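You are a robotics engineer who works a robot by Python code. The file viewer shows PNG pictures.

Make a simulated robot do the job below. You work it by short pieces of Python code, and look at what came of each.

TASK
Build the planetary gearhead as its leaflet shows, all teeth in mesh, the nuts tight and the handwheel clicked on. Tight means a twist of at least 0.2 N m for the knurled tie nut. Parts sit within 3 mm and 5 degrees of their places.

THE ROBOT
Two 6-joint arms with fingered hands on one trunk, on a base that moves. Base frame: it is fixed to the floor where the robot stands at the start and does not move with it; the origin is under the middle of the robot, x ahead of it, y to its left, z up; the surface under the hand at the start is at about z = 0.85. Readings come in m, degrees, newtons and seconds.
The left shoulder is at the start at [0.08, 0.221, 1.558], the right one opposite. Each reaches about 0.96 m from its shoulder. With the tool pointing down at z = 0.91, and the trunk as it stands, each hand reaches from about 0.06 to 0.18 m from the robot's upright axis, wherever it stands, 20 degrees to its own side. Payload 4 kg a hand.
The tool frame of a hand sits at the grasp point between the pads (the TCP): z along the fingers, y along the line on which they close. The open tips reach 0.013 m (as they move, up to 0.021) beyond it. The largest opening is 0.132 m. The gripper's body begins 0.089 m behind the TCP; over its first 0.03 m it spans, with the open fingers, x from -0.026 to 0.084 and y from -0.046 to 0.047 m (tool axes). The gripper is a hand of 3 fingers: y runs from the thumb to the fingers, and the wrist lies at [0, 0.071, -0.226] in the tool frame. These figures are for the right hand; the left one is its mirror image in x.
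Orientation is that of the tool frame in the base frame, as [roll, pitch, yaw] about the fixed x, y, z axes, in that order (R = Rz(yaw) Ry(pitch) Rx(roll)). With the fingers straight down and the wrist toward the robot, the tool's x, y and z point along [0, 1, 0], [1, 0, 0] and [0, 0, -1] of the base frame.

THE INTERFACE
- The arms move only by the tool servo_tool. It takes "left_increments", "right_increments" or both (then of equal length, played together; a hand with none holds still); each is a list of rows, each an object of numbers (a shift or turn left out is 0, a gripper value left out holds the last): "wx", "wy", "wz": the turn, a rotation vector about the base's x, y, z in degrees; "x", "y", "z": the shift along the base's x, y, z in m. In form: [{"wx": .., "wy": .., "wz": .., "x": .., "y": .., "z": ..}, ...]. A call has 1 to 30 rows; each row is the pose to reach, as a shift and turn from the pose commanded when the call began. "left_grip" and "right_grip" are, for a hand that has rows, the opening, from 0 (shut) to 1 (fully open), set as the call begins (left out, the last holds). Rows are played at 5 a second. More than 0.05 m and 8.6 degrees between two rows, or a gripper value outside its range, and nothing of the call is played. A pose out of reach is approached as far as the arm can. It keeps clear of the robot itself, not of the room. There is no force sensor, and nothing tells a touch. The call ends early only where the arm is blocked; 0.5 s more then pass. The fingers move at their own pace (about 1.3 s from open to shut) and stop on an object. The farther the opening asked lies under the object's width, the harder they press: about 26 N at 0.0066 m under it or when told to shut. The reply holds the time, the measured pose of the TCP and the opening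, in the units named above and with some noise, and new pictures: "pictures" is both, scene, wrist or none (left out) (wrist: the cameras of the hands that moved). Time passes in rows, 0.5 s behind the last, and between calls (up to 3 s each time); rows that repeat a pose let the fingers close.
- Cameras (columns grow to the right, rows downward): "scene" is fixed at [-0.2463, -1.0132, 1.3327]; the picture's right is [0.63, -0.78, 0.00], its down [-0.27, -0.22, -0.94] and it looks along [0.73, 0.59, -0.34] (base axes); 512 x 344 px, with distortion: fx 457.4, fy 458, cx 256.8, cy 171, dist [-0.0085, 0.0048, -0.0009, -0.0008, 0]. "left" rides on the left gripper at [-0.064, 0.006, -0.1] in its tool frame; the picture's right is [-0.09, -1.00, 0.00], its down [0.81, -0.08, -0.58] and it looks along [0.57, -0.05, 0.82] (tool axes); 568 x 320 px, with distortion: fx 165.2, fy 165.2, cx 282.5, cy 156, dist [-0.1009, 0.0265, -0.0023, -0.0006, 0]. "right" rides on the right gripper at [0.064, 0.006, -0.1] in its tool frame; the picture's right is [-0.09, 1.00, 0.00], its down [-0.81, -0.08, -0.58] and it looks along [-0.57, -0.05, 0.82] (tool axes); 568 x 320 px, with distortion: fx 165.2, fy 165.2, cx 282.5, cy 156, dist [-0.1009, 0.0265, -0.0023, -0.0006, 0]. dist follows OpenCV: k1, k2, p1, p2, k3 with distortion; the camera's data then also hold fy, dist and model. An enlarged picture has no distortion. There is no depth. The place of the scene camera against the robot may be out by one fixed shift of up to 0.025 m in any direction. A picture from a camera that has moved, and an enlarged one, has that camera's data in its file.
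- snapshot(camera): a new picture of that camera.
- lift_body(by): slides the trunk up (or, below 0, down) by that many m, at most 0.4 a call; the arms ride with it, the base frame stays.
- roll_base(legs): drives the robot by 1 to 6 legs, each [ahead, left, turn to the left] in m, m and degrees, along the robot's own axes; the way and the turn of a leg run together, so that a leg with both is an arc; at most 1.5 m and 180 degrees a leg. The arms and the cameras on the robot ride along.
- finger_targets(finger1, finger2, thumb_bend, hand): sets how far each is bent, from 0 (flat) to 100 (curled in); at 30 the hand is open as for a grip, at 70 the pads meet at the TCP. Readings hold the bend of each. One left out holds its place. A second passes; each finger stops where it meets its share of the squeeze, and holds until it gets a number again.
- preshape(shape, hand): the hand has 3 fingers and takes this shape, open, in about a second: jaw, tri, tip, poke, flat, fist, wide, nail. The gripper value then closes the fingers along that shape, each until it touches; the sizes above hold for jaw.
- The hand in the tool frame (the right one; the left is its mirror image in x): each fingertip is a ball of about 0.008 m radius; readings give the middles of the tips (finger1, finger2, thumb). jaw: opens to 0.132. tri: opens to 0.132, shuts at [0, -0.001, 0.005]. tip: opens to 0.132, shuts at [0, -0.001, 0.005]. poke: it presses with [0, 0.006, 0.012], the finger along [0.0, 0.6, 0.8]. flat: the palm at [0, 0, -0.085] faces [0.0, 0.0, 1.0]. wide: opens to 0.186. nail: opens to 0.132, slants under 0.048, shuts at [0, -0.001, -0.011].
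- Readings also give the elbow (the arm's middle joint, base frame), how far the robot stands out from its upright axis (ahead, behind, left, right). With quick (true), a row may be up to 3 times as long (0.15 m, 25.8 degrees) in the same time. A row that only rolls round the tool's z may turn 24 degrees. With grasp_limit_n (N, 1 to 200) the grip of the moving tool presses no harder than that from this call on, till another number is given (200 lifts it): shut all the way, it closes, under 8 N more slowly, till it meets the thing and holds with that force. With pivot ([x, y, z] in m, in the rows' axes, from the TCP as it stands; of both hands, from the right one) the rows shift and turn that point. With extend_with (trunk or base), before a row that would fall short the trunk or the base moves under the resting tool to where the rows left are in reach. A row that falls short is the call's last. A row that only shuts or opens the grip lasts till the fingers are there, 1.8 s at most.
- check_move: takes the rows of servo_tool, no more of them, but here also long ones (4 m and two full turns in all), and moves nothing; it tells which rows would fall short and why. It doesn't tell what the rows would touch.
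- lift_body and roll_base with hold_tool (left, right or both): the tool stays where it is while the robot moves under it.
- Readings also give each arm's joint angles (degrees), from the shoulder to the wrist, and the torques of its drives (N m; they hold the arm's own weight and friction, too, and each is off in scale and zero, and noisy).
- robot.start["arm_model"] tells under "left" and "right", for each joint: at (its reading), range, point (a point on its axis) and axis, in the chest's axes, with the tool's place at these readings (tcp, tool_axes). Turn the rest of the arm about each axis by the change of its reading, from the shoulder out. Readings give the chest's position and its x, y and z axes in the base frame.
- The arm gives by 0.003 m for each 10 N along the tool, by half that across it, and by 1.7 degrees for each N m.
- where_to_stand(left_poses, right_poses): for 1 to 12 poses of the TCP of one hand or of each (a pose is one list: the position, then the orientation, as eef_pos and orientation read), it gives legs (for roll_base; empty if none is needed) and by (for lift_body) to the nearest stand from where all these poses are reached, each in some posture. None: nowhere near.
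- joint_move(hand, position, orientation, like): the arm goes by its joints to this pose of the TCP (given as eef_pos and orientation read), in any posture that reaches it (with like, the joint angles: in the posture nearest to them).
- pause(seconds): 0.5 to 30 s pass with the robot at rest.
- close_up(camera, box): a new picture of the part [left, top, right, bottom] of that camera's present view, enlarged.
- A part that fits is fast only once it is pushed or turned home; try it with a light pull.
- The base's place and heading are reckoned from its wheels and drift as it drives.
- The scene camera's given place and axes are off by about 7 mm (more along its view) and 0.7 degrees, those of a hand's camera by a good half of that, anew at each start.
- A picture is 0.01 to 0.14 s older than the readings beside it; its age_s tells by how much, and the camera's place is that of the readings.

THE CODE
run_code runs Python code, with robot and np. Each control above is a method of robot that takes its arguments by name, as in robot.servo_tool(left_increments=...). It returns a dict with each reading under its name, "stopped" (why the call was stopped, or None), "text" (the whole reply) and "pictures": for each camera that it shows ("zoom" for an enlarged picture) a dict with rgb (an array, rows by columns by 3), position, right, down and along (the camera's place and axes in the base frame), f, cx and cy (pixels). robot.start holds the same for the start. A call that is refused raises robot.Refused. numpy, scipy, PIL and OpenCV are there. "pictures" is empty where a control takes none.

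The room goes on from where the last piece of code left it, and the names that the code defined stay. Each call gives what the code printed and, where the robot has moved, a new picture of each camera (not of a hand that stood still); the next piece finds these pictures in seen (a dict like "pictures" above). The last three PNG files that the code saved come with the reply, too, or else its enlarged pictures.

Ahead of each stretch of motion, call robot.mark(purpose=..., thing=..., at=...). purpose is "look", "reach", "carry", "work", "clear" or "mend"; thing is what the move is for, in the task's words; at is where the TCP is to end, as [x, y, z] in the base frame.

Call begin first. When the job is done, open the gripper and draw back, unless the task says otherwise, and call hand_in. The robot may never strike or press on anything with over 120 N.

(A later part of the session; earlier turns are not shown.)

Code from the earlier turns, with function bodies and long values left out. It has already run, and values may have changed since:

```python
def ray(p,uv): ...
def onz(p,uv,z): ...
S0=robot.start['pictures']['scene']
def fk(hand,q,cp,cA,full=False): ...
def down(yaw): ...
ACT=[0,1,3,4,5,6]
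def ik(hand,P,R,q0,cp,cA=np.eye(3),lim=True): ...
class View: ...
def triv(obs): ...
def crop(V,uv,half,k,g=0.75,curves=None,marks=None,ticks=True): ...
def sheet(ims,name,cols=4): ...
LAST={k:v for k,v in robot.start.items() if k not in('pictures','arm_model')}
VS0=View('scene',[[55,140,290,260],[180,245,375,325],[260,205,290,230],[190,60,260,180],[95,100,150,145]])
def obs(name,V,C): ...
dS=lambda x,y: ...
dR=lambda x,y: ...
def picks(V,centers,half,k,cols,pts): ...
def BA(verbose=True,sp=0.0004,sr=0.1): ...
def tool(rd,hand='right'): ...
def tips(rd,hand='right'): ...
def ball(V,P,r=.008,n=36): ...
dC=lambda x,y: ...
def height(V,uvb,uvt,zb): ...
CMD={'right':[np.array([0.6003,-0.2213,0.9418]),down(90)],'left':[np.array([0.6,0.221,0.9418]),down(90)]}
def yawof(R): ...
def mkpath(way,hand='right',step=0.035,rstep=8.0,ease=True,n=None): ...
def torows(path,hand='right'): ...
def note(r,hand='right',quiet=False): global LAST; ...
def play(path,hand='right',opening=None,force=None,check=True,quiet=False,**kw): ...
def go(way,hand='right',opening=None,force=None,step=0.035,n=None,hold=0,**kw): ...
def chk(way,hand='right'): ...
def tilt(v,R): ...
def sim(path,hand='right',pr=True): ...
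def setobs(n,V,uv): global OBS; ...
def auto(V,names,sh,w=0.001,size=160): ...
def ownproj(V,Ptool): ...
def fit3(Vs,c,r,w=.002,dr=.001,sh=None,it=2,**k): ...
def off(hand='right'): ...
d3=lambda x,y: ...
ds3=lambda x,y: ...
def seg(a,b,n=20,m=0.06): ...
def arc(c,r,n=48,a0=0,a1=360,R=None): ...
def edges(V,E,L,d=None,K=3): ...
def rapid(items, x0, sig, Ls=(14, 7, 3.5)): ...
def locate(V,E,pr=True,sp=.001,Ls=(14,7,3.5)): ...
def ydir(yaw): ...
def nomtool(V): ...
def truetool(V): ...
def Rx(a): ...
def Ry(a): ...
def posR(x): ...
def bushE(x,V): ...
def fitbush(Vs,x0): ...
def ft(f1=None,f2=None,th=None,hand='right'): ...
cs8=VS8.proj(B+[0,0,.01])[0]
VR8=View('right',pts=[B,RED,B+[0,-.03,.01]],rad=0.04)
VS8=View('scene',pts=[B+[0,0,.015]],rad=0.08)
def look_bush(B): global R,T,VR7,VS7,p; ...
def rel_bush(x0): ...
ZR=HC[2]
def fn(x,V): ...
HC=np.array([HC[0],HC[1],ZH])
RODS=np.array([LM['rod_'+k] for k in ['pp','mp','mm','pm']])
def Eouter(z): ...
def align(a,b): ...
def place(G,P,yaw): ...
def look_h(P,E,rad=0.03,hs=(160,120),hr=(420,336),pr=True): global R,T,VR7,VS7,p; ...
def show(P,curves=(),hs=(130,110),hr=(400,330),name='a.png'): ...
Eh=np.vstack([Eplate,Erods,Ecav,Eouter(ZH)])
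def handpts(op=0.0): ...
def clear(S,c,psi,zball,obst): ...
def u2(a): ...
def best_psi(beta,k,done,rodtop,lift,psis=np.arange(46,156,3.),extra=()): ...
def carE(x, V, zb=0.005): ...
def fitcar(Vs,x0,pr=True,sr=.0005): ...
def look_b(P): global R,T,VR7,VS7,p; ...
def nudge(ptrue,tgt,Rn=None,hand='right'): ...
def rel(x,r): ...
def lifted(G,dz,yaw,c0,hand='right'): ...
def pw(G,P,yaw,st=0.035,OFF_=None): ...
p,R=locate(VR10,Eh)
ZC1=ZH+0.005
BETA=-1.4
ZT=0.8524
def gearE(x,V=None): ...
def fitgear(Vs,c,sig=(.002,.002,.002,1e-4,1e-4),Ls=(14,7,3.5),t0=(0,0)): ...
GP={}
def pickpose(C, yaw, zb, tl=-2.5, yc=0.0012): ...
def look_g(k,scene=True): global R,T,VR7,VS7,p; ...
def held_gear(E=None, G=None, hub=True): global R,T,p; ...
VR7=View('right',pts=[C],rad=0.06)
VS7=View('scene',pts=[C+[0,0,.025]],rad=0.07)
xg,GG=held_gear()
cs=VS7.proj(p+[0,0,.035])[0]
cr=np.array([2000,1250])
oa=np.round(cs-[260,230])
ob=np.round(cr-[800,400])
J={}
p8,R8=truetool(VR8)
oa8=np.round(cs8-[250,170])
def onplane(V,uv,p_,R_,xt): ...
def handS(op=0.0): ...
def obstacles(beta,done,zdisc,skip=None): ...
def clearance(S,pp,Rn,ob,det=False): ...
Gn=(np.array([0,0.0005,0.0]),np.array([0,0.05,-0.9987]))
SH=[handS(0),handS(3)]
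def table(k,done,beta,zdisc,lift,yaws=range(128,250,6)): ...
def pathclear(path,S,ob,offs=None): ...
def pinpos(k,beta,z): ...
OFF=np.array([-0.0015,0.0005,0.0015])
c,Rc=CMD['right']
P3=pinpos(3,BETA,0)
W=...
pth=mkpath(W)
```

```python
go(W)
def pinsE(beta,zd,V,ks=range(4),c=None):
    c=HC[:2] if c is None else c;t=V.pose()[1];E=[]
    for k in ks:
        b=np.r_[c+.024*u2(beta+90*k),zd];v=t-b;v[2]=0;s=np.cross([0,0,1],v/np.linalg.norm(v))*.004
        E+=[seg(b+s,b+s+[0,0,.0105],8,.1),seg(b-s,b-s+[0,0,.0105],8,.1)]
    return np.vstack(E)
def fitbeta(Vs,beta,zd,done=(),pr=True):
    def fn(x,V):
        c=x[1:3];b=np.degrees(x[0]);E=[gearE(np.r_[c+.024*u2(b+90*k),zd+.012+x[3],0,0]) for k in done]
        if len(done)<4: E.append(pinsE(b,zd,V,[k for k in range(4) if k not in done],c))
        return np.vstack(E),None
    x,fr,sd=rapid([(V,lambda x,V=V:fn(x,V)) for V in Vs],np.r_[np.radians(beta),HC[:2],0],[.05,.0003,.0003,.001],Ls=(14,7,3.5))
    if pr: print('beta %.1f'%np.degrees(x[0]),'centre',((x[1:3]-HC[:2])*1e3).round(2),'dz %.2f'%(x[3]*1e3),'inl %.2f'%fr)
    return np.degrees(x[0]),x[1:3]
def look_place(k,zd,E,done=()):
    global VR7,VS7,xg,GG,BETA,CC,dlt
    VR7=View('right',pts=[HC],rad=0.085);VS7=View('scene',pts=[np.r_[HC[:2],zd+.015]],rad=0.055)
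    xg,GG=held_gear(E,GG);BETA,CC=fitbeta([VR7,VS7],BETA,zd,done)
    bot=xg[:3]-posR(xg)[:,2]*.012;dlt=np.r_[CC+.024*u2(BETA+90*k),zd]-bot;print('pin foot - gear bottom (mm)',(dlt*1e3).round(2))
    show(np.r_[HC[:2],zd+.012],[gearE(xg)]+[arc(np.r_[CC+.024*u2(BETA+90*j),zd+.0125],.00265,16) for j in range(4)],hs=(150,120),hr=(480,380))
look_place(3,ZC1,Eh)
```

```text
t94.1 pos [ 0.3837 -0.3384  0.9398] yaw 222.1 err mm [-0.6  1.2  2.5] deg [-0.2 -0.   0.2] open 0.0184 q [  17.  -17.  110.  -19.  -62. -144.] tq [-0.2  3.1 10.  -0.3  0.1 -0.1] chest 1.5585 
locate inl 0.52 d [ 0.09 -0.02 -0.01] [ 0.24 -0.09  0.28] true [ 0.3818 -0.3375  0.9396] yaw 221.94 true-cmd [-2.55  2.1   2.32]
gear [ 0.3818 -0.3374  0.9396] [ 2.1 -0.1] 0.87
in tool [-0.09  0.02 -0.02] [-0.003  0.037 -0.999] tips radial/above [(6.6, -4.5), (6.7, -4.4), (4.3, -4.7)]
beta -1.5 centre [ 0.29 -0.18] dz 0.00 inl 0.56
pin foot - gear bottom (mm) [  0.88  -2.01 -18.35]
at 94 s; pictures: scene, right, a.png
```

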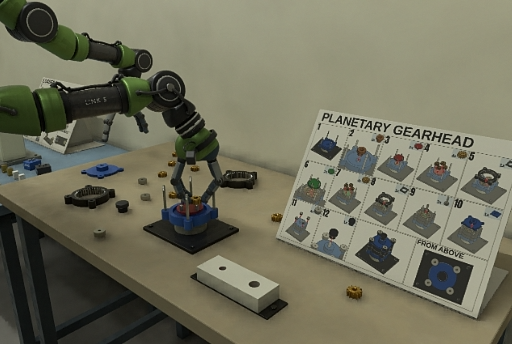

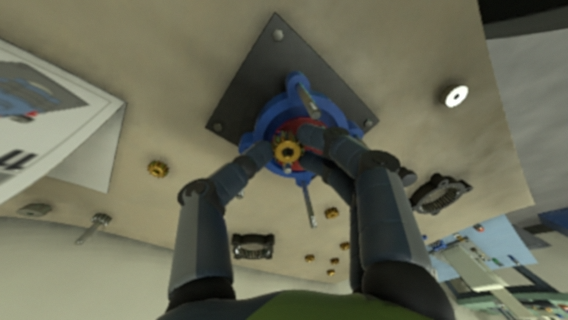

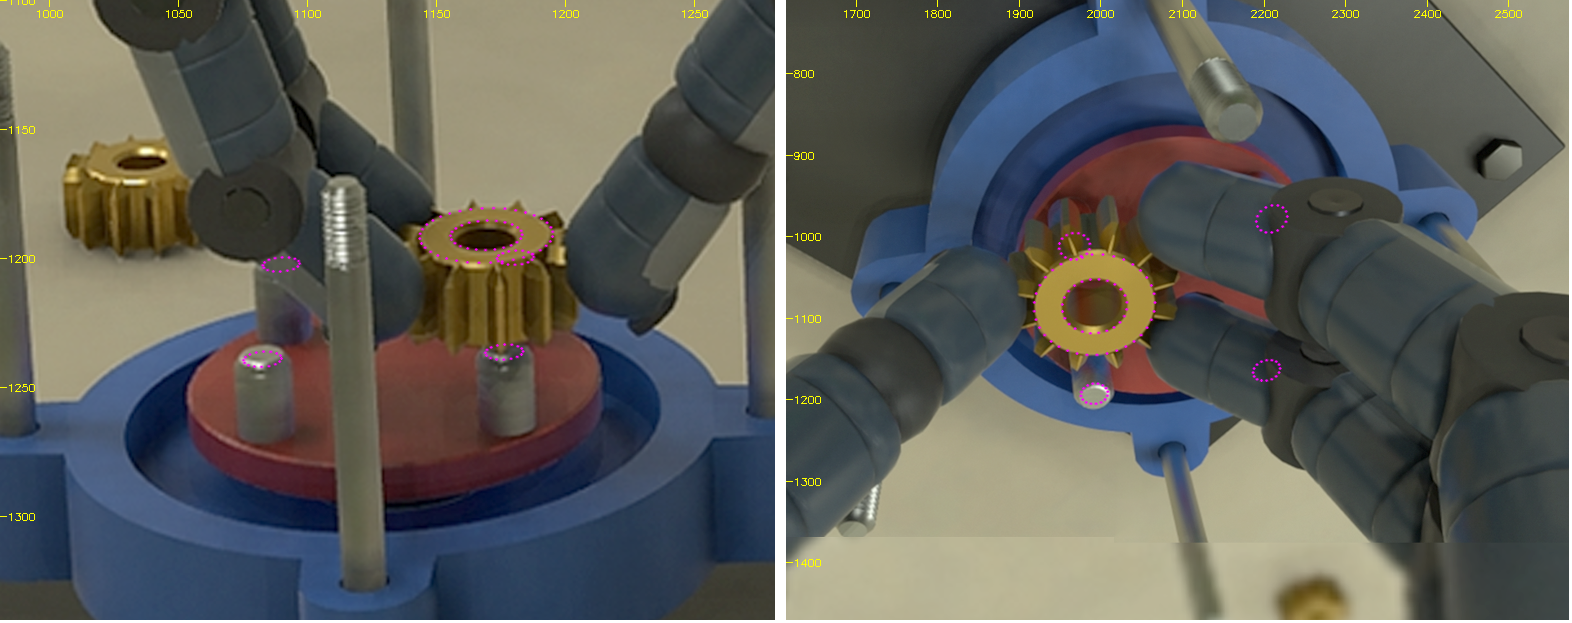

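```python
def seat_path(G,C,yaw,zs):
    # C: where the part's reference point is to end; zs: heights above that for the rows
    pp,Rn=place(G,C,yaw);p_,R_=truetool(VR7);dR=CMD['right'][1]@R_.T;c=CMD['right'][0]+pp-p_
    return [(c+[0,0,z],dR@Rn) for z in zs]
def seat_gear(k,zd,yaw,gap=0.0018):
    C=np.r_[CC+.024*u2(BETA+90*k),zd+.012+gap];h=xg[2]-C[2]
    play(seat_path(GG,C,yaw,[h-.0005,h-.002,.011,.008,.005,.002,0]))
seat_gear(3,ZC1,222)
look_place(3,ZC1,Eh)
```

```text
t96.6 pos [ 0.3845 -0.3398  0.9236] yaw 222.1 err mm [-0.7  1.3  2.9] deg [ 0.3 -0.   0.1] open 0.0184 q [  16.  -17.  107.  -22.  -58. -142.] tq [ 0.7  4.2  8.4 -0.2 -0.  -0.3] chest 1.5585 
locate inl 0.48 d [0.12 0.   0.01] [ 0.65  1.03 -0.14] true [ 0.3828 -0.3395  0.9226] yaw 221.95 true-cmd [-2.43  1.67  1.85]
gear [ 0.3829 -0.3393  0.9231] [1.  0.3] 0.87
in tool [-0.24  0.05 -0.49] [-0.     0.022 -1.   ] tips radial/above [(6.7, -5.2), (6.5, -5.1), (4.3, -4.9)]
beta -1.4 centre [ 0.52 -0.38] dz 0.00 inl 0.34
pin foot - gear bottom (mm) [ 0.11 -0.1  -1.8 ]
at 97 s; pictures: scene, right, a.png
```

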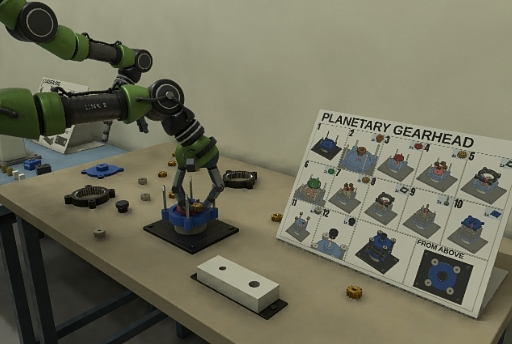

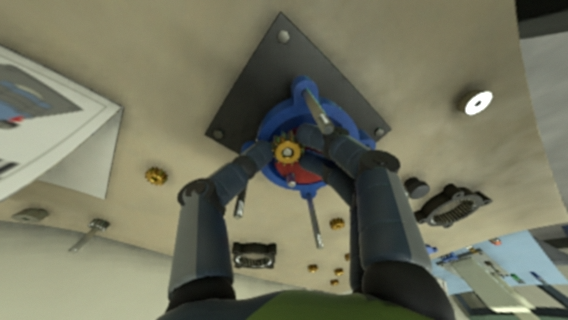

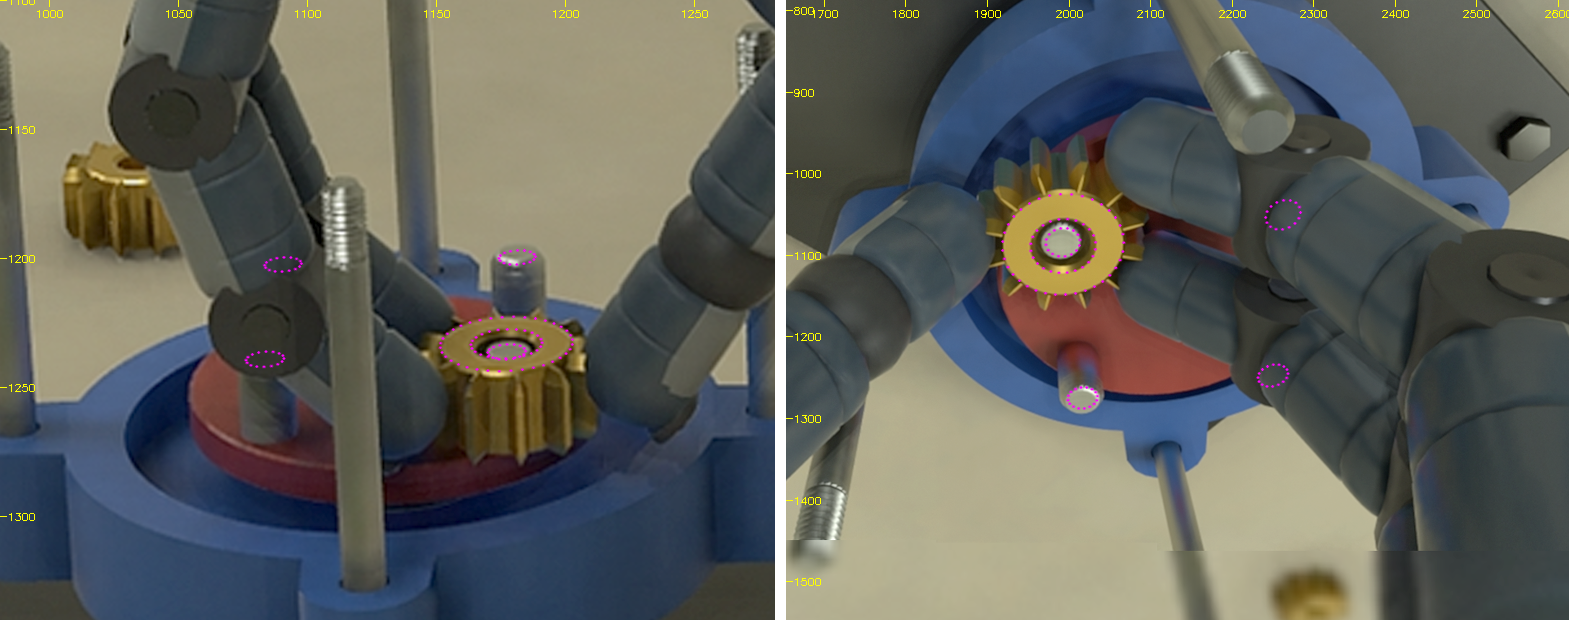

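```python
def release(op=0.028,thing='planet gear'):
    c=CMD['right'][0];robot.mark(purpose='clear',thing=thing,at=[float(c[0]),float(c[1]),0.985]);go([(c,None)],opening=op,n=1,quiet=True)
def approach(k,yaw,via,tl=-2.5,op=0.034,OFFp=(-0.002,0,0.002)):
    pp,Rn=pickpose(GP[k],yaw,ZT+0.0085+0.019,tl);pp=pp-OFFp
    robot.mark(purpose='reach',thing='planet gear',at=[float(GP[k][0]),float(GP[k][1]),0.865])
    W=via+[(pp+[0,0,0.035],Rn,.03),(pp+[0,0,0.01],Rn,0.015),(pp,Rn,0.006)];pth=mkpath(W);sim(pth);play(pth,opening=op)
    look_g(k)
    show(GP[k]+[0,0,.005],[gearE(np.r_[GP[k],0,0])],hs=(170,130),hr=(400,300))
def rise(z=0.98):
    c,Rc=CMD['right'];go([(c+[0,0,.012],Rc,.008),(np.r_[c[:2],z],Rc,.025)],quiet=True)
def check_scene(zd,done,name='b.png'):
    global BETA,CC
    V=View('scene',pts=[np.r_[HC[:2],zd+.01]],rad=0.05);BETA,CC=fitbeta([V],BETA,zd,done)
    sheet([crop(V,V.proj(np.r_[HC[:2],zd+.005])[0],(140,80),3.5,curves=[gearE(np.r_[CC+.024*u2(BETA+90*k),zd+.012,0,0])[:,:3] for k in done])],name)
release();rise()
approach('g8',188,[((0.385,-0.45,0.985),210),((0.392,-0.65,0.95),192)])
check_scene(ZC1,(3,))
```

```text
n 16 min [  19.  -15.   40.  -26.  -68. -152.    0.] max [  55.1   31.6  116.   -18.1  -39.8 -138.     0. ]
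t103.8 pos [ 0.3936 -0.7223  0.8826] yaw 187.9 err mm [-2.8  1.   1.2] deg [ 0.  -0.1 -0.1] open 0.0331 q [  56.   30.   43.  -24.  -41. -139.] tq [ 0.7 13.6  9.5  0.  -0.1 -0.3] chest 1.5589 
inl 0.93 d [ 0.2 -0.2  0.3] true [ 0.3951 -0.7237  0.8831] true-cmd [-1.2 -0.4  1.7] gear in tool [ 0.7  1.1 18.9] tips over table [27.  26.8 26. ]
beta -1.5 centre [ 0.34 -0.21] dz 1.98 inl 0.75
at 104 s; pictures: scene, right, a.png, b.png
```

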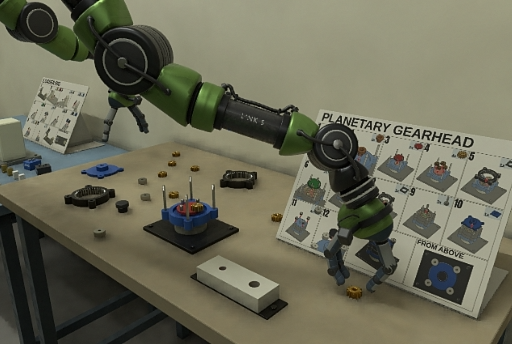

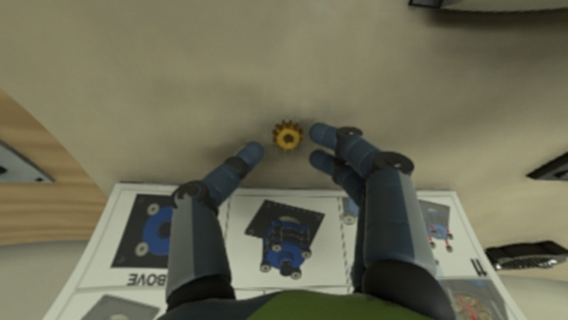

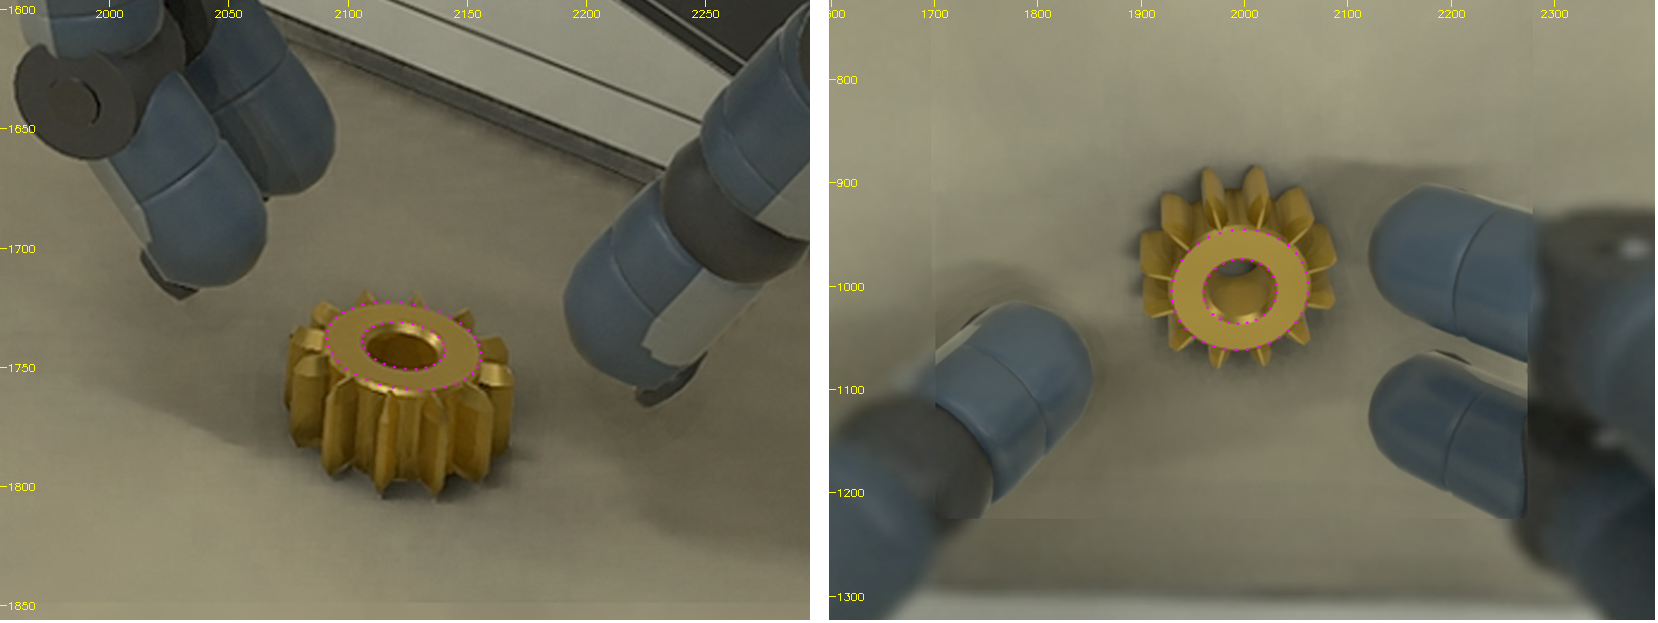

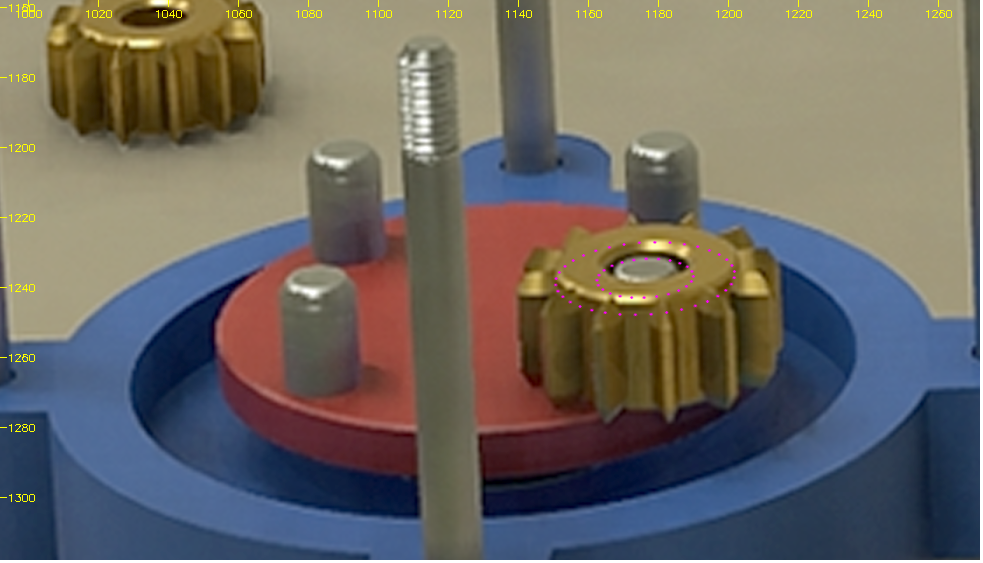

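```python
def teeth(c,ph,h):
    P=[]
    for k in range(12):
        u=u2(ph+30*k);P+=[np.r_[c[:2]+.0127*u,c[2]],np.r_[c[:2]+.0127*u,c[2]-h]]
    return np.array(P)
cg=VS7.proj(GP['g8']-[0,0,.006])[0];cr=VR7.proj(GP['g8']-[0,0,.003])[0]
sheet([crop(VS7,cg,(55,50),7),crop(VR7,cr,(110,110),3.2)],'a.png')
print(np.round(cg-[55,50]),np.round(cr-110))
```

```text
[2067. 1708.] [1884.  885.]
at 104 s; pictures: a.png
```

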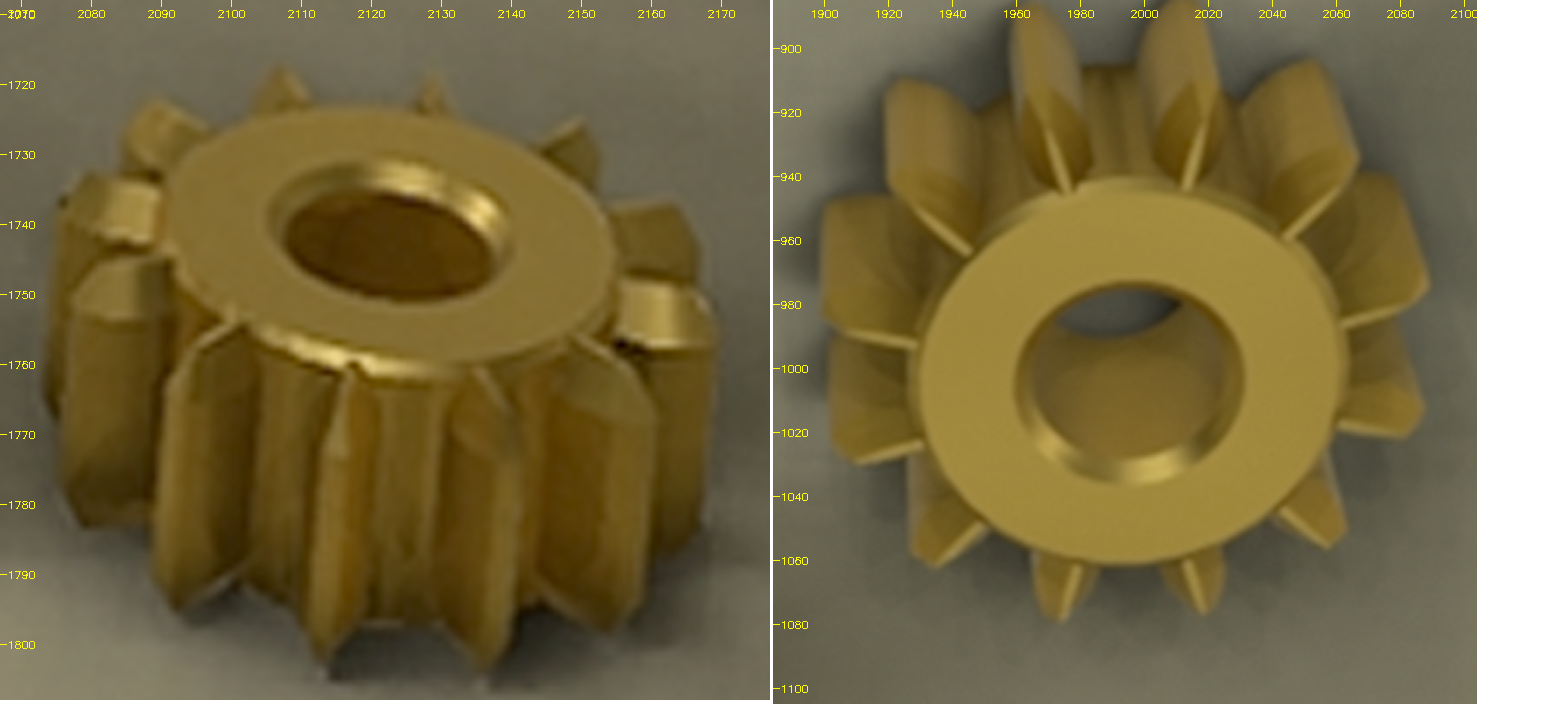

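```python
HG=0.013;ZC1=0.9101;ZT=0.8512;HP=0.0125
def fitbeta(Vs,beta,zd,done=(),pr=True):
    def fn(x,V):
        c=x[1:3];b=np.degrees(x[0]);E=[gearE(np.r_[c+.024*u2(b+90*k),zd+HG+x[3],0,0]) for k in done]
        if len(done)<4: E.append(pinsE(b,zd,V,[k for k in range(4) if k not in done],c))
        return np.vstack(E),None
    x,fr,sd=rapid([(V,lambda x,V=V:fn(x,V)) for V in Vs],np.r_[np.radians(beta),HC[:2],0],[.05,.0003,.0003,.001],Ls=(14,7,3.5))
    if pr: print('beta %.1f'%np.degrees(x[0]),'centre',((x[1:3]-HC[:2])*1e3).round(2),'dz %.2f'%(x[3]*1e3),'inl %.2f'%fr)
    return np.degrees(x[0]),x[1:3]
def look_place(k,zd,E,done=()):
    global VR7,VS7,xg,GG,BETA,CC,dlt
    VR7=View('right',pts=[HC],rad=0.085);VS7=View('scene',pts=[np.r_[HC[:2],zd+.015]],rad=0.055)
    xg,GG=held_gear(E,GG);BETA,CC=fitbeta([VR7,VS7],BETA,zd,done)
    bot=xg[:3]-posR(xg)[:,2]*HG;dlt=np.r_[CC+.024*u2(BETA+90*k),zd]-bot;print('pin foot - gear bottom (mm)',(dlt*1e3).round(2))
    show(np.r_[HC[:2],zd+.012],[gearE(xg)]+[arc(np.r_[CC+.024*u2(BETA+90*j),zd+HP],.00265,16) for j in range(4)],hs=(150,120),hr=(480,380))
def seat_gear(k,zd,yaw,gap=0.001):
    C=np.r_[CC+.024*u2(BETA+90*k),zd+HG+gap];h=xg[2]-C[2]
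    play(seat_path(GG,C,yaw,[h-.0005,h-.002,.0115,.0085,.005,.002,0]))
def check_scene(zd,done,name='b.png'):
    global BETA,CC
    V=View('scene',pts=[np.r_[HC[:2],zd+.01]],rad=0.05);BETA,CC=fitbeta([V],BETA,zd,done)
    sheet([crop(V,V.proj(np.r_[HC[:2],zd+.005])[0],(140,70),2.8,curves=[gearE(np.r_[CC+.024*u2(BETA+90*k),zd+HG,0,0])[:,:3] for k in done])],name)
def approach(k,yaw,via,tl=-2.5,op=0.034,OFFp=(-0.002,0,0.002),sc=True):
    pp,Rn=pickpose(GP[k],yaw,0.880,tl);pp=pp-OFFp
    robot.mark(purpose='reach',thing='planet gear',at=[float(GP[k][0]),float(GP[k][1]),0.865])
    W=via+[(pp+[0,0,0.035],Rn,.03),(pp+[0,0,0.01],Rn,0.015),(pp,Rn,0.006)];pth=mkpath(W);sim(pth);play(pth,opening=op)
    look_g(k)
    show(GP[k]+[0,0,.005],[gearE(np.r_[GP[k],0,0])],hs=(170,130),hr=(400,300))
def pick(k,yaw,tl=-2.5):
    pp,Rn=pickpose(GP[k],yaw,0.8595,tl,yc=0.0006);w=nudge(p,pp,Rn)
    go([(w[0]+[0,0,0.009],Rn),(w[0],Rn,0.004)],step=0.006)
    go([(CMD['right'][0],None)],opening=0.0,force=8,n=1)
    print(LAST['right_fingertips'],LAST['right_bend'])
    assert 0.016<LAST['right_opening']<0.024
def carry_gear(k,yaw,via,zd,done,offs,zs=(0.985,0.955),yaws=None):
    global GG,OFF
    GG=(np.array([0,0.0002,0.0]),np.array([0,0.044,-0.999]));OFF=np.array(offs);c,Rc=CMD['right'];Pk=pinpos(k,BETA,0);ys=yaws or [yaw]*len(zs)
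    robot.mark(purpose='carry',thing='planet gear',at=[float(Pk[0]),float(Pk[1]),zd+HG])
    W=[(c+[0,0,0.008],Rc,.005),(c+[0,0,0.03],Rc,.015)]+[pw(GG,P,y) for P,y in via]+[pw(GG,Pk+[0,0,z],y,s) for z,y,s in zip(zs,ys,(.025,.015,.015))]+[pw(GG,Pk+[0,0,zd+HP+HG+.005],yaw,.007)]
    pth=mkpath(W);sim(pth);m=pathclear(pth,SH[0],obstacles(BETA,done,zd));print('clear',m[-8:].round(0));assert m.min()>2
    play(pth)
pick('g8',188)
carry_gear(0,225,[([0.398,-0.62,0.95],198),([0.405,-0.42,0.99],218)],ZC1,(3,),(-0.002,0.0015,0.002))
look_place(0,ZC1,Eh,(3,))
```

```text
t105.5 pos [ 0.3951 -0.7231  0.8648] yaw 187.9 err mm [-0.4 -0.9  3.4] deg [-0.3 -0.1 -0.1] open 0.0336 q [  56.   32.   35.  -28.  -36. -135.] tq [-0.7 13.4  6.9  0.1 -0.1 -0.1] chest 1.5589 
t107.1 pos [ 0.3939 -0.722   0.8648] yaw 187.9 err mm [-1.6  0.2  3.4] deg [-0.1 -0.1 -0.1] open 0.0213 q [  56.   32.   35.  -28.  -36. -135.] tq [ 0.5 12.1  8.2  0.  -0.6 -0.3] chest 1.5589 
[[0.0121, 0.0156, 0.0055], [-0.0117, 0.0161, 0.0052], [0.0002, -0.0198, 0.0028]] [65.0, 65.0, 63.0]
n 22 min [  10.  -14.   32.  -29.  -71. -156.    0.] max [  55.    33.8  114.9  -14.9  -35.2 -133.9    0. ]
clear [16. 11. 14. 16.  9.  6.  6.  6.]
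t112.6 pos [ 0.4077 -0.3145  0.9409] yaw 225.0 err mm [-1.5  2.6  2.3] deg [-0. -0.  0.] open 0.0214 q [  10.  -14.  108.  -23.  -63. -141.] tq [ 1.3  4.4 10.4 -0.2 -0.  -0.2] chest 1.558 
locate inl 0.63 d [ 0.12  0.07 -0.07] [-0.53  1.78 -0.11] true [ 0.4068 -0.3146  0.9408] yaw 224.87 true-cmd [-2.39  2.47  2.19]
gear [ 0.4067 -0.3142  0.9414] [-1.1  0.6] 0.82
in tool [-0.19  0.41 -0.58] [-0.023  0.051 -0.998] tips radial/above [(6.0, -5.6), (7.4, -4.3), (6.3, -4.4)]
beta -1.2 centre [ 0.35 -0.49] dz 0.33 inl 0.76
pin foot - gear bottom (mm) [  0.86  -1.36 -18.28]
at 113 s; pictures: scene, right, a.png
```

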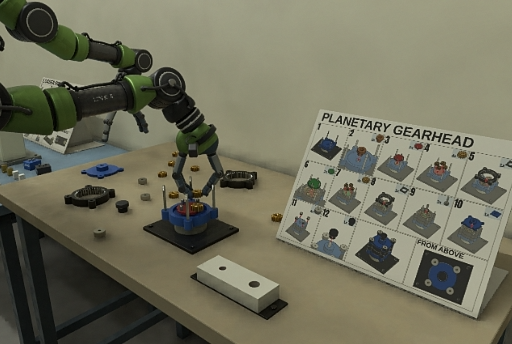

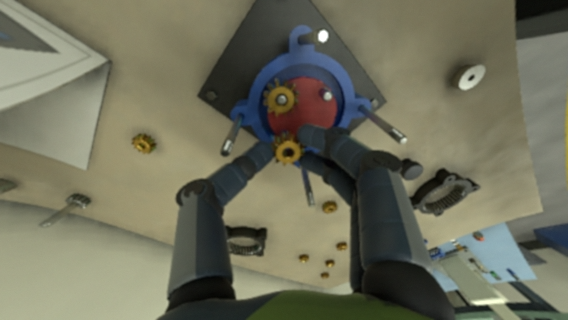

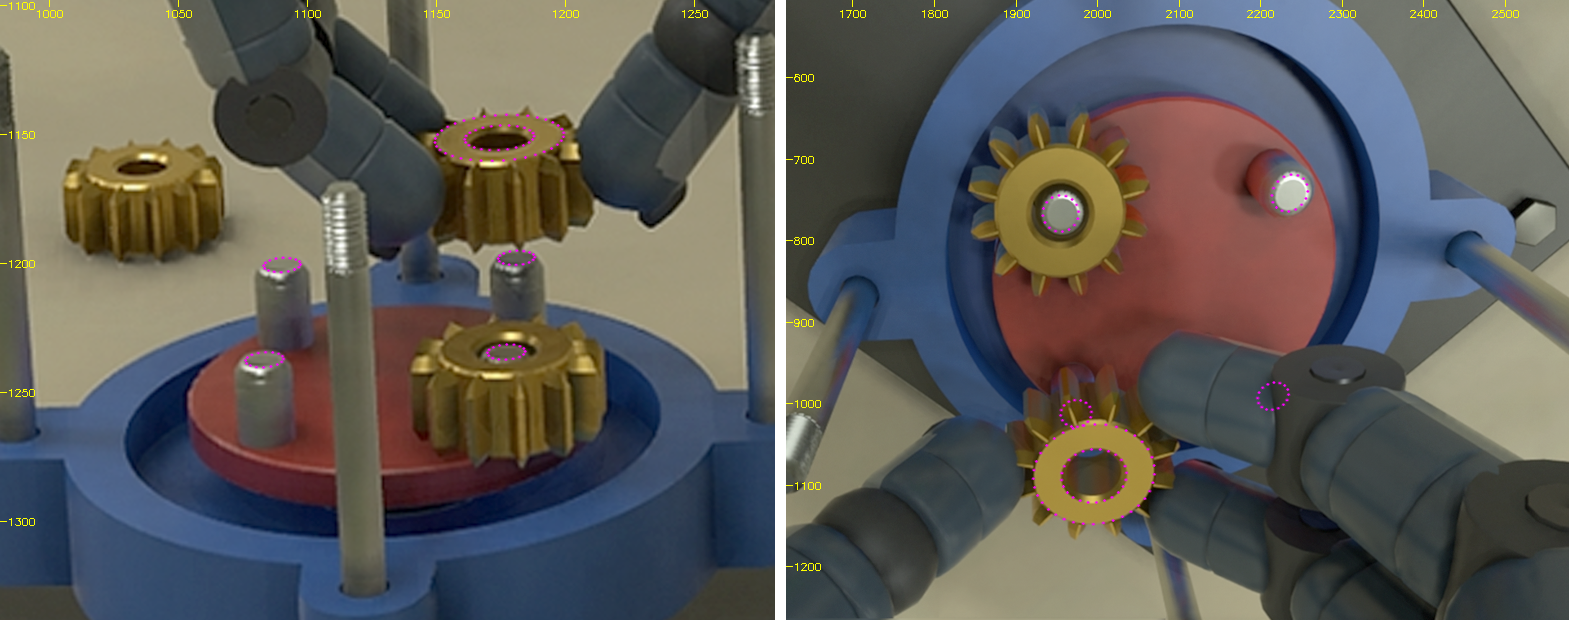

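```python
seat_gear(0,ZC1,225)
look_place(0,ZC1,Eh,(3,))
A=VS0.onz((1648.5,1429.5),0.8545);B_=onz({**S0,'position':VS0.pose()[1],'right':VS0.pose()[0][:,0],'down':VS0.pose()[0][:,1],'along':VS0.pose()[0][:,2]},(1433/3-.33,952/3-.33),0.8545)
o,v=ray({**S0,'position':VS0.pose()[1],'right':VS0.pose()[0][:,0],'down':VS0.pose()[0][:,1],'along':VS0.pose()[0][:,2]},(960/3-.33,327/3-.33));e=(B_-A)/np.linalg.norm(B_-A)
TL=o+v*((A-o)@e)/(v@e);print(A,B_,TL,np.linalg.norm(TL-A),np.linalg.norm(B_-A))
LA,LB,LT=A,B_,TL
def leafd(P):
    P=np.atleast_2d(P);e1=LB-LA;e2=LT-LA;u=np.clip((P-LA)@e1/(e1@e1),0,1);v=np.clip((P-LA)@e2/(e2@e2),0,1);return np.linalg.norm(P-(LA+u[:,None]*e1+v[:,None]*e2),axis=1)
def armS(q,cp,cA):
    P,Rw,pt=fk('right',q,cp,cA,True);S=[]
    for a,b,r0,r1 in [(pt[3],pt[5],.055,.04),(pt[5],P+Rw@[0,0,-.13],.048,.045),(P+Rw@[0,0,-.13],P+Rw@[0,0,-.115],.045,.035)]:
        S+=[[*(a*(1-t)+b*t),r0*(1-t)+r1*t] for t in np.linspace(0,1,25)]
    return np.array(S)
def leafclear(pp,Rn,q0=[15,20,0,60,-35,-90,-70],cp=None,cA=None,S=None):
    cp=LAST['chest position'] if cp is None else cp;cA=LAST['chest axes'] if cA is None else cA
    q,e=ik('right',pp+[0,0,.002],Rn,q0,cp,cA,lim=False);Sa=armS(q,cp,cA);S=SH[1] if S is None else S
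    return q,e,(leafd(Sa[:,:3])-Sa[:,3]).min(),(leafd(pp+S[:,:3]@Rn.T)-S[:,3]).min()
for yw in (105,115,125):
    for z in (0.86,0.92,0.97):
        q,e,a,b=leafclear(*pickpose(GP['g6'],yw,z),S=handS(7));print(yw,z,q[ACT].round(0),round(e,2),round(a,3),round(b,3))
```

```text
t114.3 pos [ 0.4081 -0.3162  0.9236] yaw 224.9 err mm [-1.8  2.5  2.3] deg [-0.   0.1 -0.2] open 0.0215 q [  12.  -14.  105.  -22.  -60. -141.] tq [ 0.1  4.8 10.5 -0.3  0.2 -0.2] chest 1.558 
locate inl 0.58 d [ 0.   -0.03  0.04] [-0.41  0.12  1.29] true [ 0.4074 -0.3171  0.9234] yaw 224.80 true-cmd [-2.52  1.6   2.11]
gear [ 0.4073 -0.3166  0.9239] [-0.1 -0.2] 0.86
in tool [-0.33  0.44 -0.44] [-0.018  0.057 -0.998] tips radial/above [(6.1, -5.3), (7.3, -4.1), (6.3, -4.4)]
beta -2.6 centre [ 0.27 -0.85] dz 0.16 inl 0.63
pin foot - gear bottom (mm) [-0.1  -0.16 -0.78]
[ 0.4747 -0.4873  0.8545] [ 0.4634 -0.9099  0.8545] [ 0.6276 -0.4914  1.1163] 0.30321846524309026 0.4227341260210175
105 0.86 [ 20.  45.  12. -21. -87. -29.] 0.81 0.014 0.029
105 0.92 [  20.   34.   42.  -22. -107.  -36.] 0.0 0.023 0.036
105 0.97 [  20.   31.   56.  -23. -117.  -41.] 0.0 0.041 0.042
115 0.86 [ 20.  44.  12. -25. -85. -36.] 0.46 0.011 0.019
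115 0.92 [  20.   32.   45.  -26. -105.  -45.] 0.0 0.022 0.029
115 0.97 [  20.   30.   59.  -28. -114.  -50.] 0.0 0.04 0.037
125 0.86 [ 19.  44.  12. -30. -82. -43.] 0.04 0.008 0.011
125 0.92 [  19.   30.   49.  -30. -102.  -54.] 0.0 0.021 0.022
125 0.97 [  19.   28.   61.  -32. -110.  -60.] 0.0 0.039 0.032
at 114 s; pictures: scene, right, a.png
```

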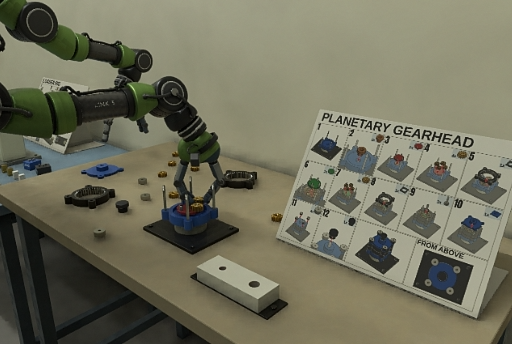

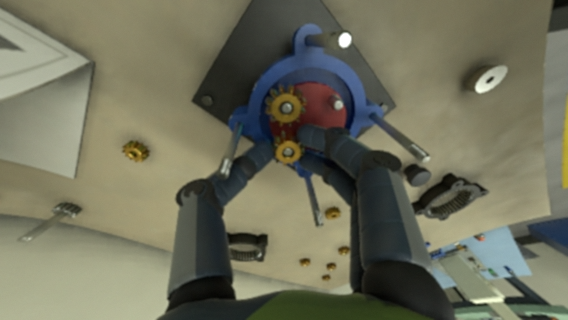

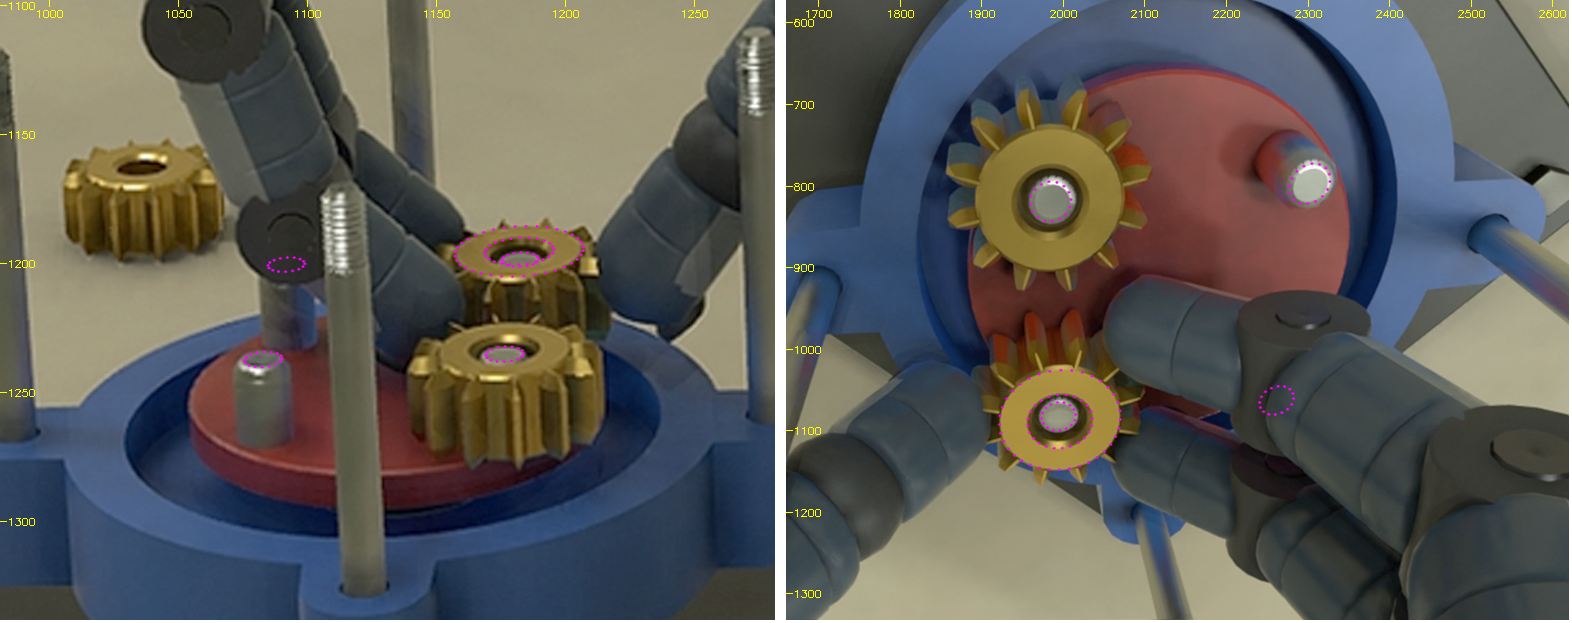

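```python
release();rise()
cp=np.array(LAST['chest position'])+[0,0,.025]
for k,yws in [('g1',(160,180,200)),('g2',(220,240,260))]:
    for yw in yws:
        q,e=ik('right',pickpose(GP[k],yw,0.86)[0],down(yw),[0,20,0,60,-35,-70,-100],cp,LAST['chest axes'],lim=False);print(k,yw,q[ACT].round(0),round(e,2))
for z,yw in [(0.985,146),(0.955,137),(0.94,133),(0.923,133)]:
    pp,Rn=place(Gn,pinpos(2,BETA,z),yw);q,e=ik('right',pp+[0,0,.002],Rn,[15,-10,0,100,-35,-90,-100],cp,LAST['chest axes'],lim=False);print(z,yw,q[ACT].round(0),clearance(SH[1],pp,Rn,obstacles(BETA,(3,0),ZC1,2),True))
print(LAST['trunk travel left (down, up)'])
```

```text
g1 160 [-19.  18.  53. -30. -98. -48.] 0.0
g1 180 [-21.  13.  59. -37. -89. -63.] 0.0
g1 200 [-21.   9.  65. -41. -79. -79.] 0.0
g2 220 [-32.  41.  12. -49. -57. -69.] 0.62
g2 240 [-32.  32.  30. -47. -51. -91.] 0.0
g2 260 [ -30.   26.   40.  -39.  -41. -115.] 0.0
0.985 146 [   8.  -10.  108.  -36. -112.  -73.] (np.float64(15.565114283256573), np.float64(51.34287895798255))
0.955 137 [   9.   -9.  101.  -33. -112.  -63.] (np.float64(3.437421736097464), np.float64(23.379447940724038))
0.94 133 [   9.   -8.   98.  -31. -112.  -58.] (np.float64(4.199943547400121), np.float64(11.490215176506078))
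0.923 133 [   9.   -8.   95.  -30. -110.  -57.] (np.float64(4.199943547400121), np.float64(2.9882938937573438))
[-0.811, 0.029]
at 117 s; pictures: scene, right
```

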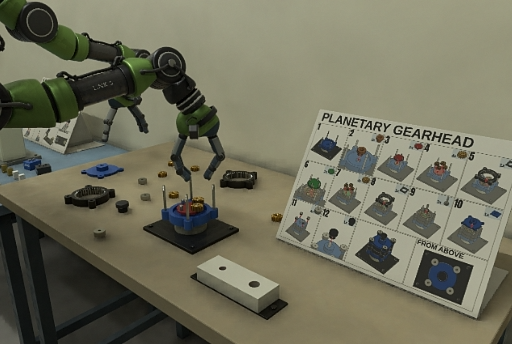

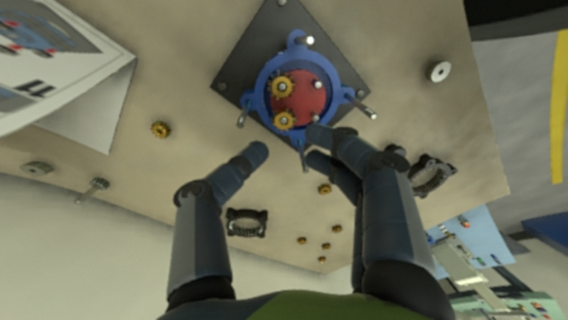

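```python
VR11=View('right',[[0,20,480,290]]);locate(VR11,Eh)
def lift(by):
    z0=LAST['trunk travel left (down, up)'][1];r=robot.lift_body(by=by);dz=z0-r['trunk travel left (down, up)'][1]
    for h in CMD: CMD[h][0]=CMD[h][0]+[0,0,by]
    note(r);print('lifted',dz)
robot.mark(purpose='reach',thing='planet gear',at=[0.4887,-0.136,0.865])
lift(0.025)
approach('g1',178,[((0.45,-0.23,0.985),198)],OFFp=(-0.001,0.001,0.001))
check_scene(ZC1,(3,0))
```

```text
locate inl 0.83 d [ 0.05 -0.01 -0.04] [-1.43  0.43  0.1 ] true [ 0.4077 -0.317   0.9813] yaw 224.86 true-cmd [-2.25  1.69  1.27]
t118.1 pos [ 0.4082 -0.3184  1.0068] yaw 224.9 err mm [-1.7  0.3  1.8] deg [-0.   0.1 -0.2] open 0.0275 q [  12.  -14.  115.  -20.  -69. -144.] tq [ 0.8  4.2 10.5 -0.1 -0.1 -0.2] chest 1.5826 
lifted 0.025
n 12 min [ -19.  -13.   67.  -40.  -98. -136.    0.] max [  7.2  11.2 113.5 -24.9 -72.6 -65.9   0. ]
t121.0 pos [ 0.4888 -0.1364  0.8855] yaw 177.8 err mm [-0.9  0.8  3. ] deg [ 0.1 -0.  -0.2] open 0.0336 q [-20.  10.  68. -34. -93. -66.] tq [ 0.1  9.   9.2 -0.4 -0.6 -0.2] chest 1.5822 
inl 0.95 d [0.4 1.2 0.3] true [ 0.4882 -0.136   0.8848] true-cmd [-1.5  1.2  2.2] gear in tool [-0.5  0.2 20.7] tips over table [29.6 30.1 27.8]
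beta -2.7 centre [ 0.38 -0.32] dz 0.19 inl 0.71
at 121 s; pictures: scene, right, left, a.png, b.png
```

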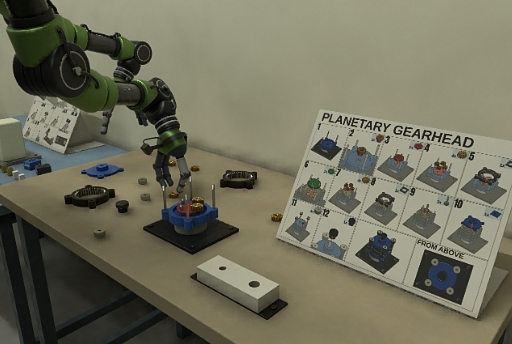

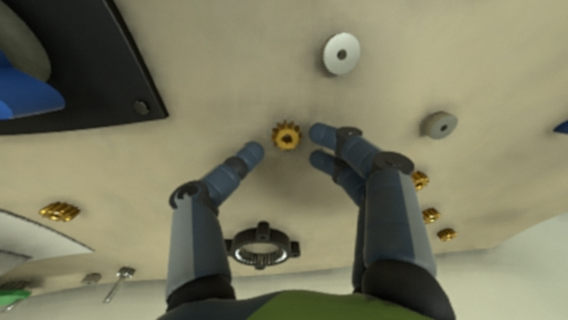

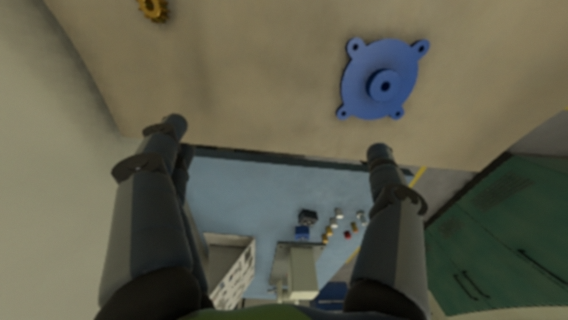

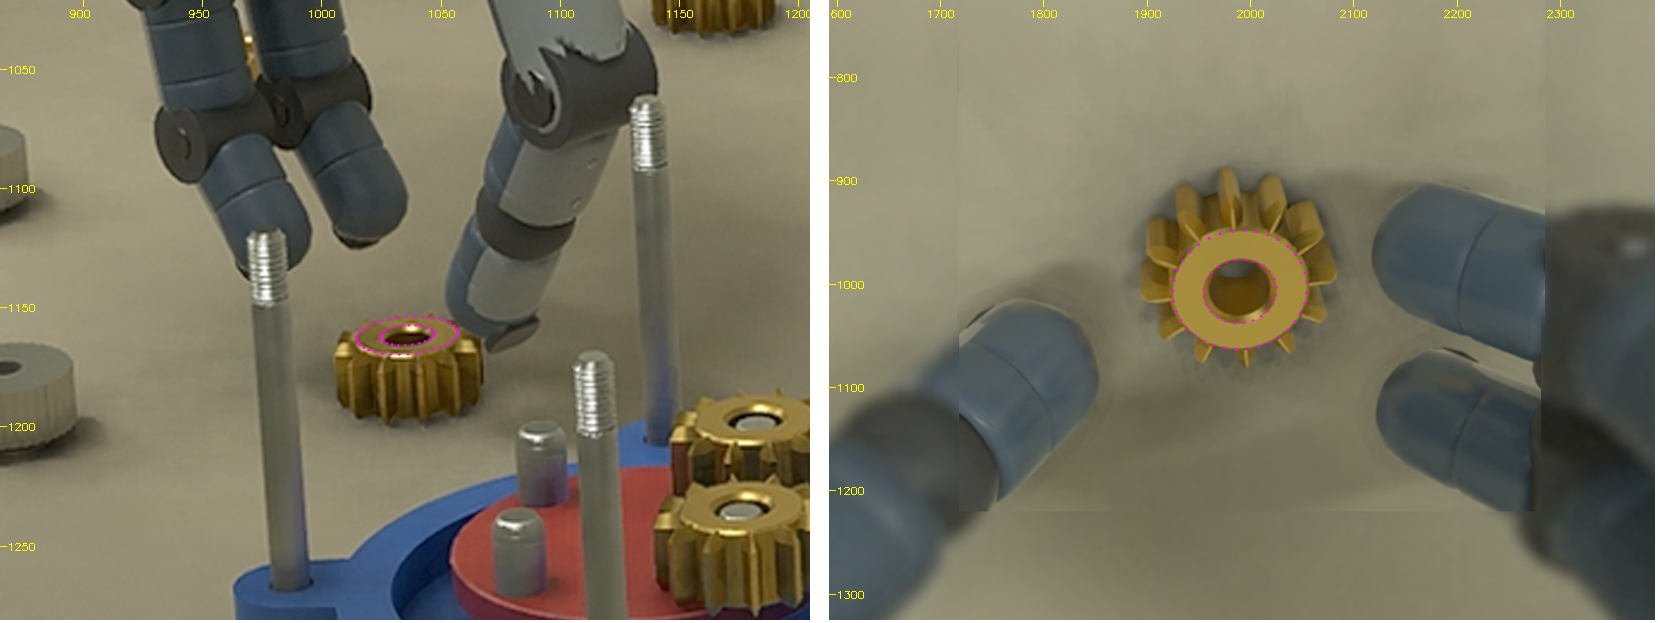

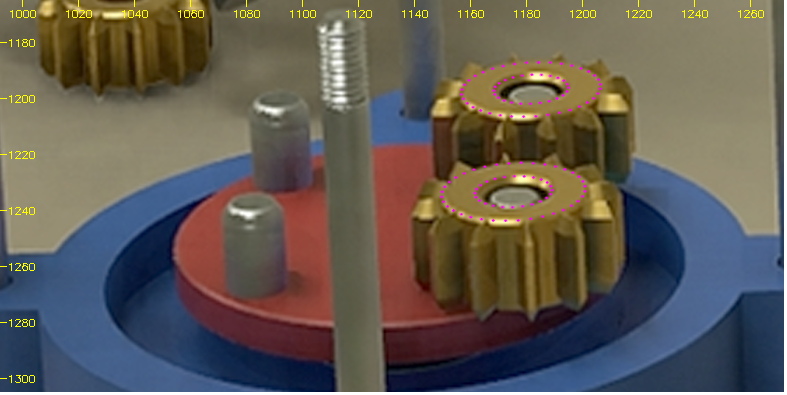

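```python
pick('g1',178)
carry_gear(2,133,[([0.455,-0.19,0.96],168),([0.40,-0.27,0.992],153)],ZC1,(3,0),(-0.0015,-0.0005,0.002),zs=(0.985,0.968,0.952),yaws=(146,139,134))
look_place(2,ZC1,Eh,(3,0))
```

```text
t122.5 pos [ 0.487  -0.1359  0.8648] yaw 178.0 err mm [-3.2  1.   3.9] deg [-0.1  0.   0. ] open 0.0338 q [-20.  12.  63. -34. -90. -64.] tq [-0.6  8.7  6.8  0.2 -0.1 -0.2] chest 1.5825 
t123.8 pos [ 0.489  -0.1353  0.8646] yaw 178.1 err mm [-1.2  1.6  3.7] deg [-0.1  0.   0.1] open 0.0218 q [-20.  12.  63. -35. -90. -63.] tq [ 0.2  8.6  8.3  0.3 -0.3 -0.3] chest 1.5825 
[[0.012, 0.0162, 0.0049], [-0.0123, 0.018, 0.0051], [0.0001, -0.0193, 0.0033]] [65.0, 64.0, 63.0]
n 16 min [ -19.  -10.   62.  -36. -114.  -74.    0.] max [  8.8  12.5 107.9 -31.2 -89.8 -58.3   0. ]
clear [16. 19. 19. 15.  8.  5.  4.  4.]
t127.4 pos [ 0.3579 -0.3129  0.941 ] yaw 133.0 err mm [-2.5  0.4  2.4] deg [0.1 0.1 0. ] open 0.0218 q [   9.   -8.   99.  -31. -112.  -58.] tq [ 1.1  5.6  9.2 -0.2 -0.7 -0.1] chest 1.5828 
locate inl 0.57 d [-0.16 -0.05  0.09] [-1.   -0.55  0.44] true [ 0.3586 -0.3127  0.9409] yaw 133.07 true-cmd [-1.79  0.56  2.32]
gear [ 0.3599 -0.3124  0.9411] [0.8 1.9] 0.63
in tool [-0.58  1.12 -0.17] [-0.031  0.054 -0.998] tips radial/above [(6.0, -4.6), (7.1, -4.0), (6.5, -4.6)]
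beta -1.9 centre [-0.02 -0.74] dz 0.31 inl 0.57
pin foot - gear bottom (mm) [ -0.39  -2.51 -18.03]
at 127 s; pictures: scene, right, a.png
```

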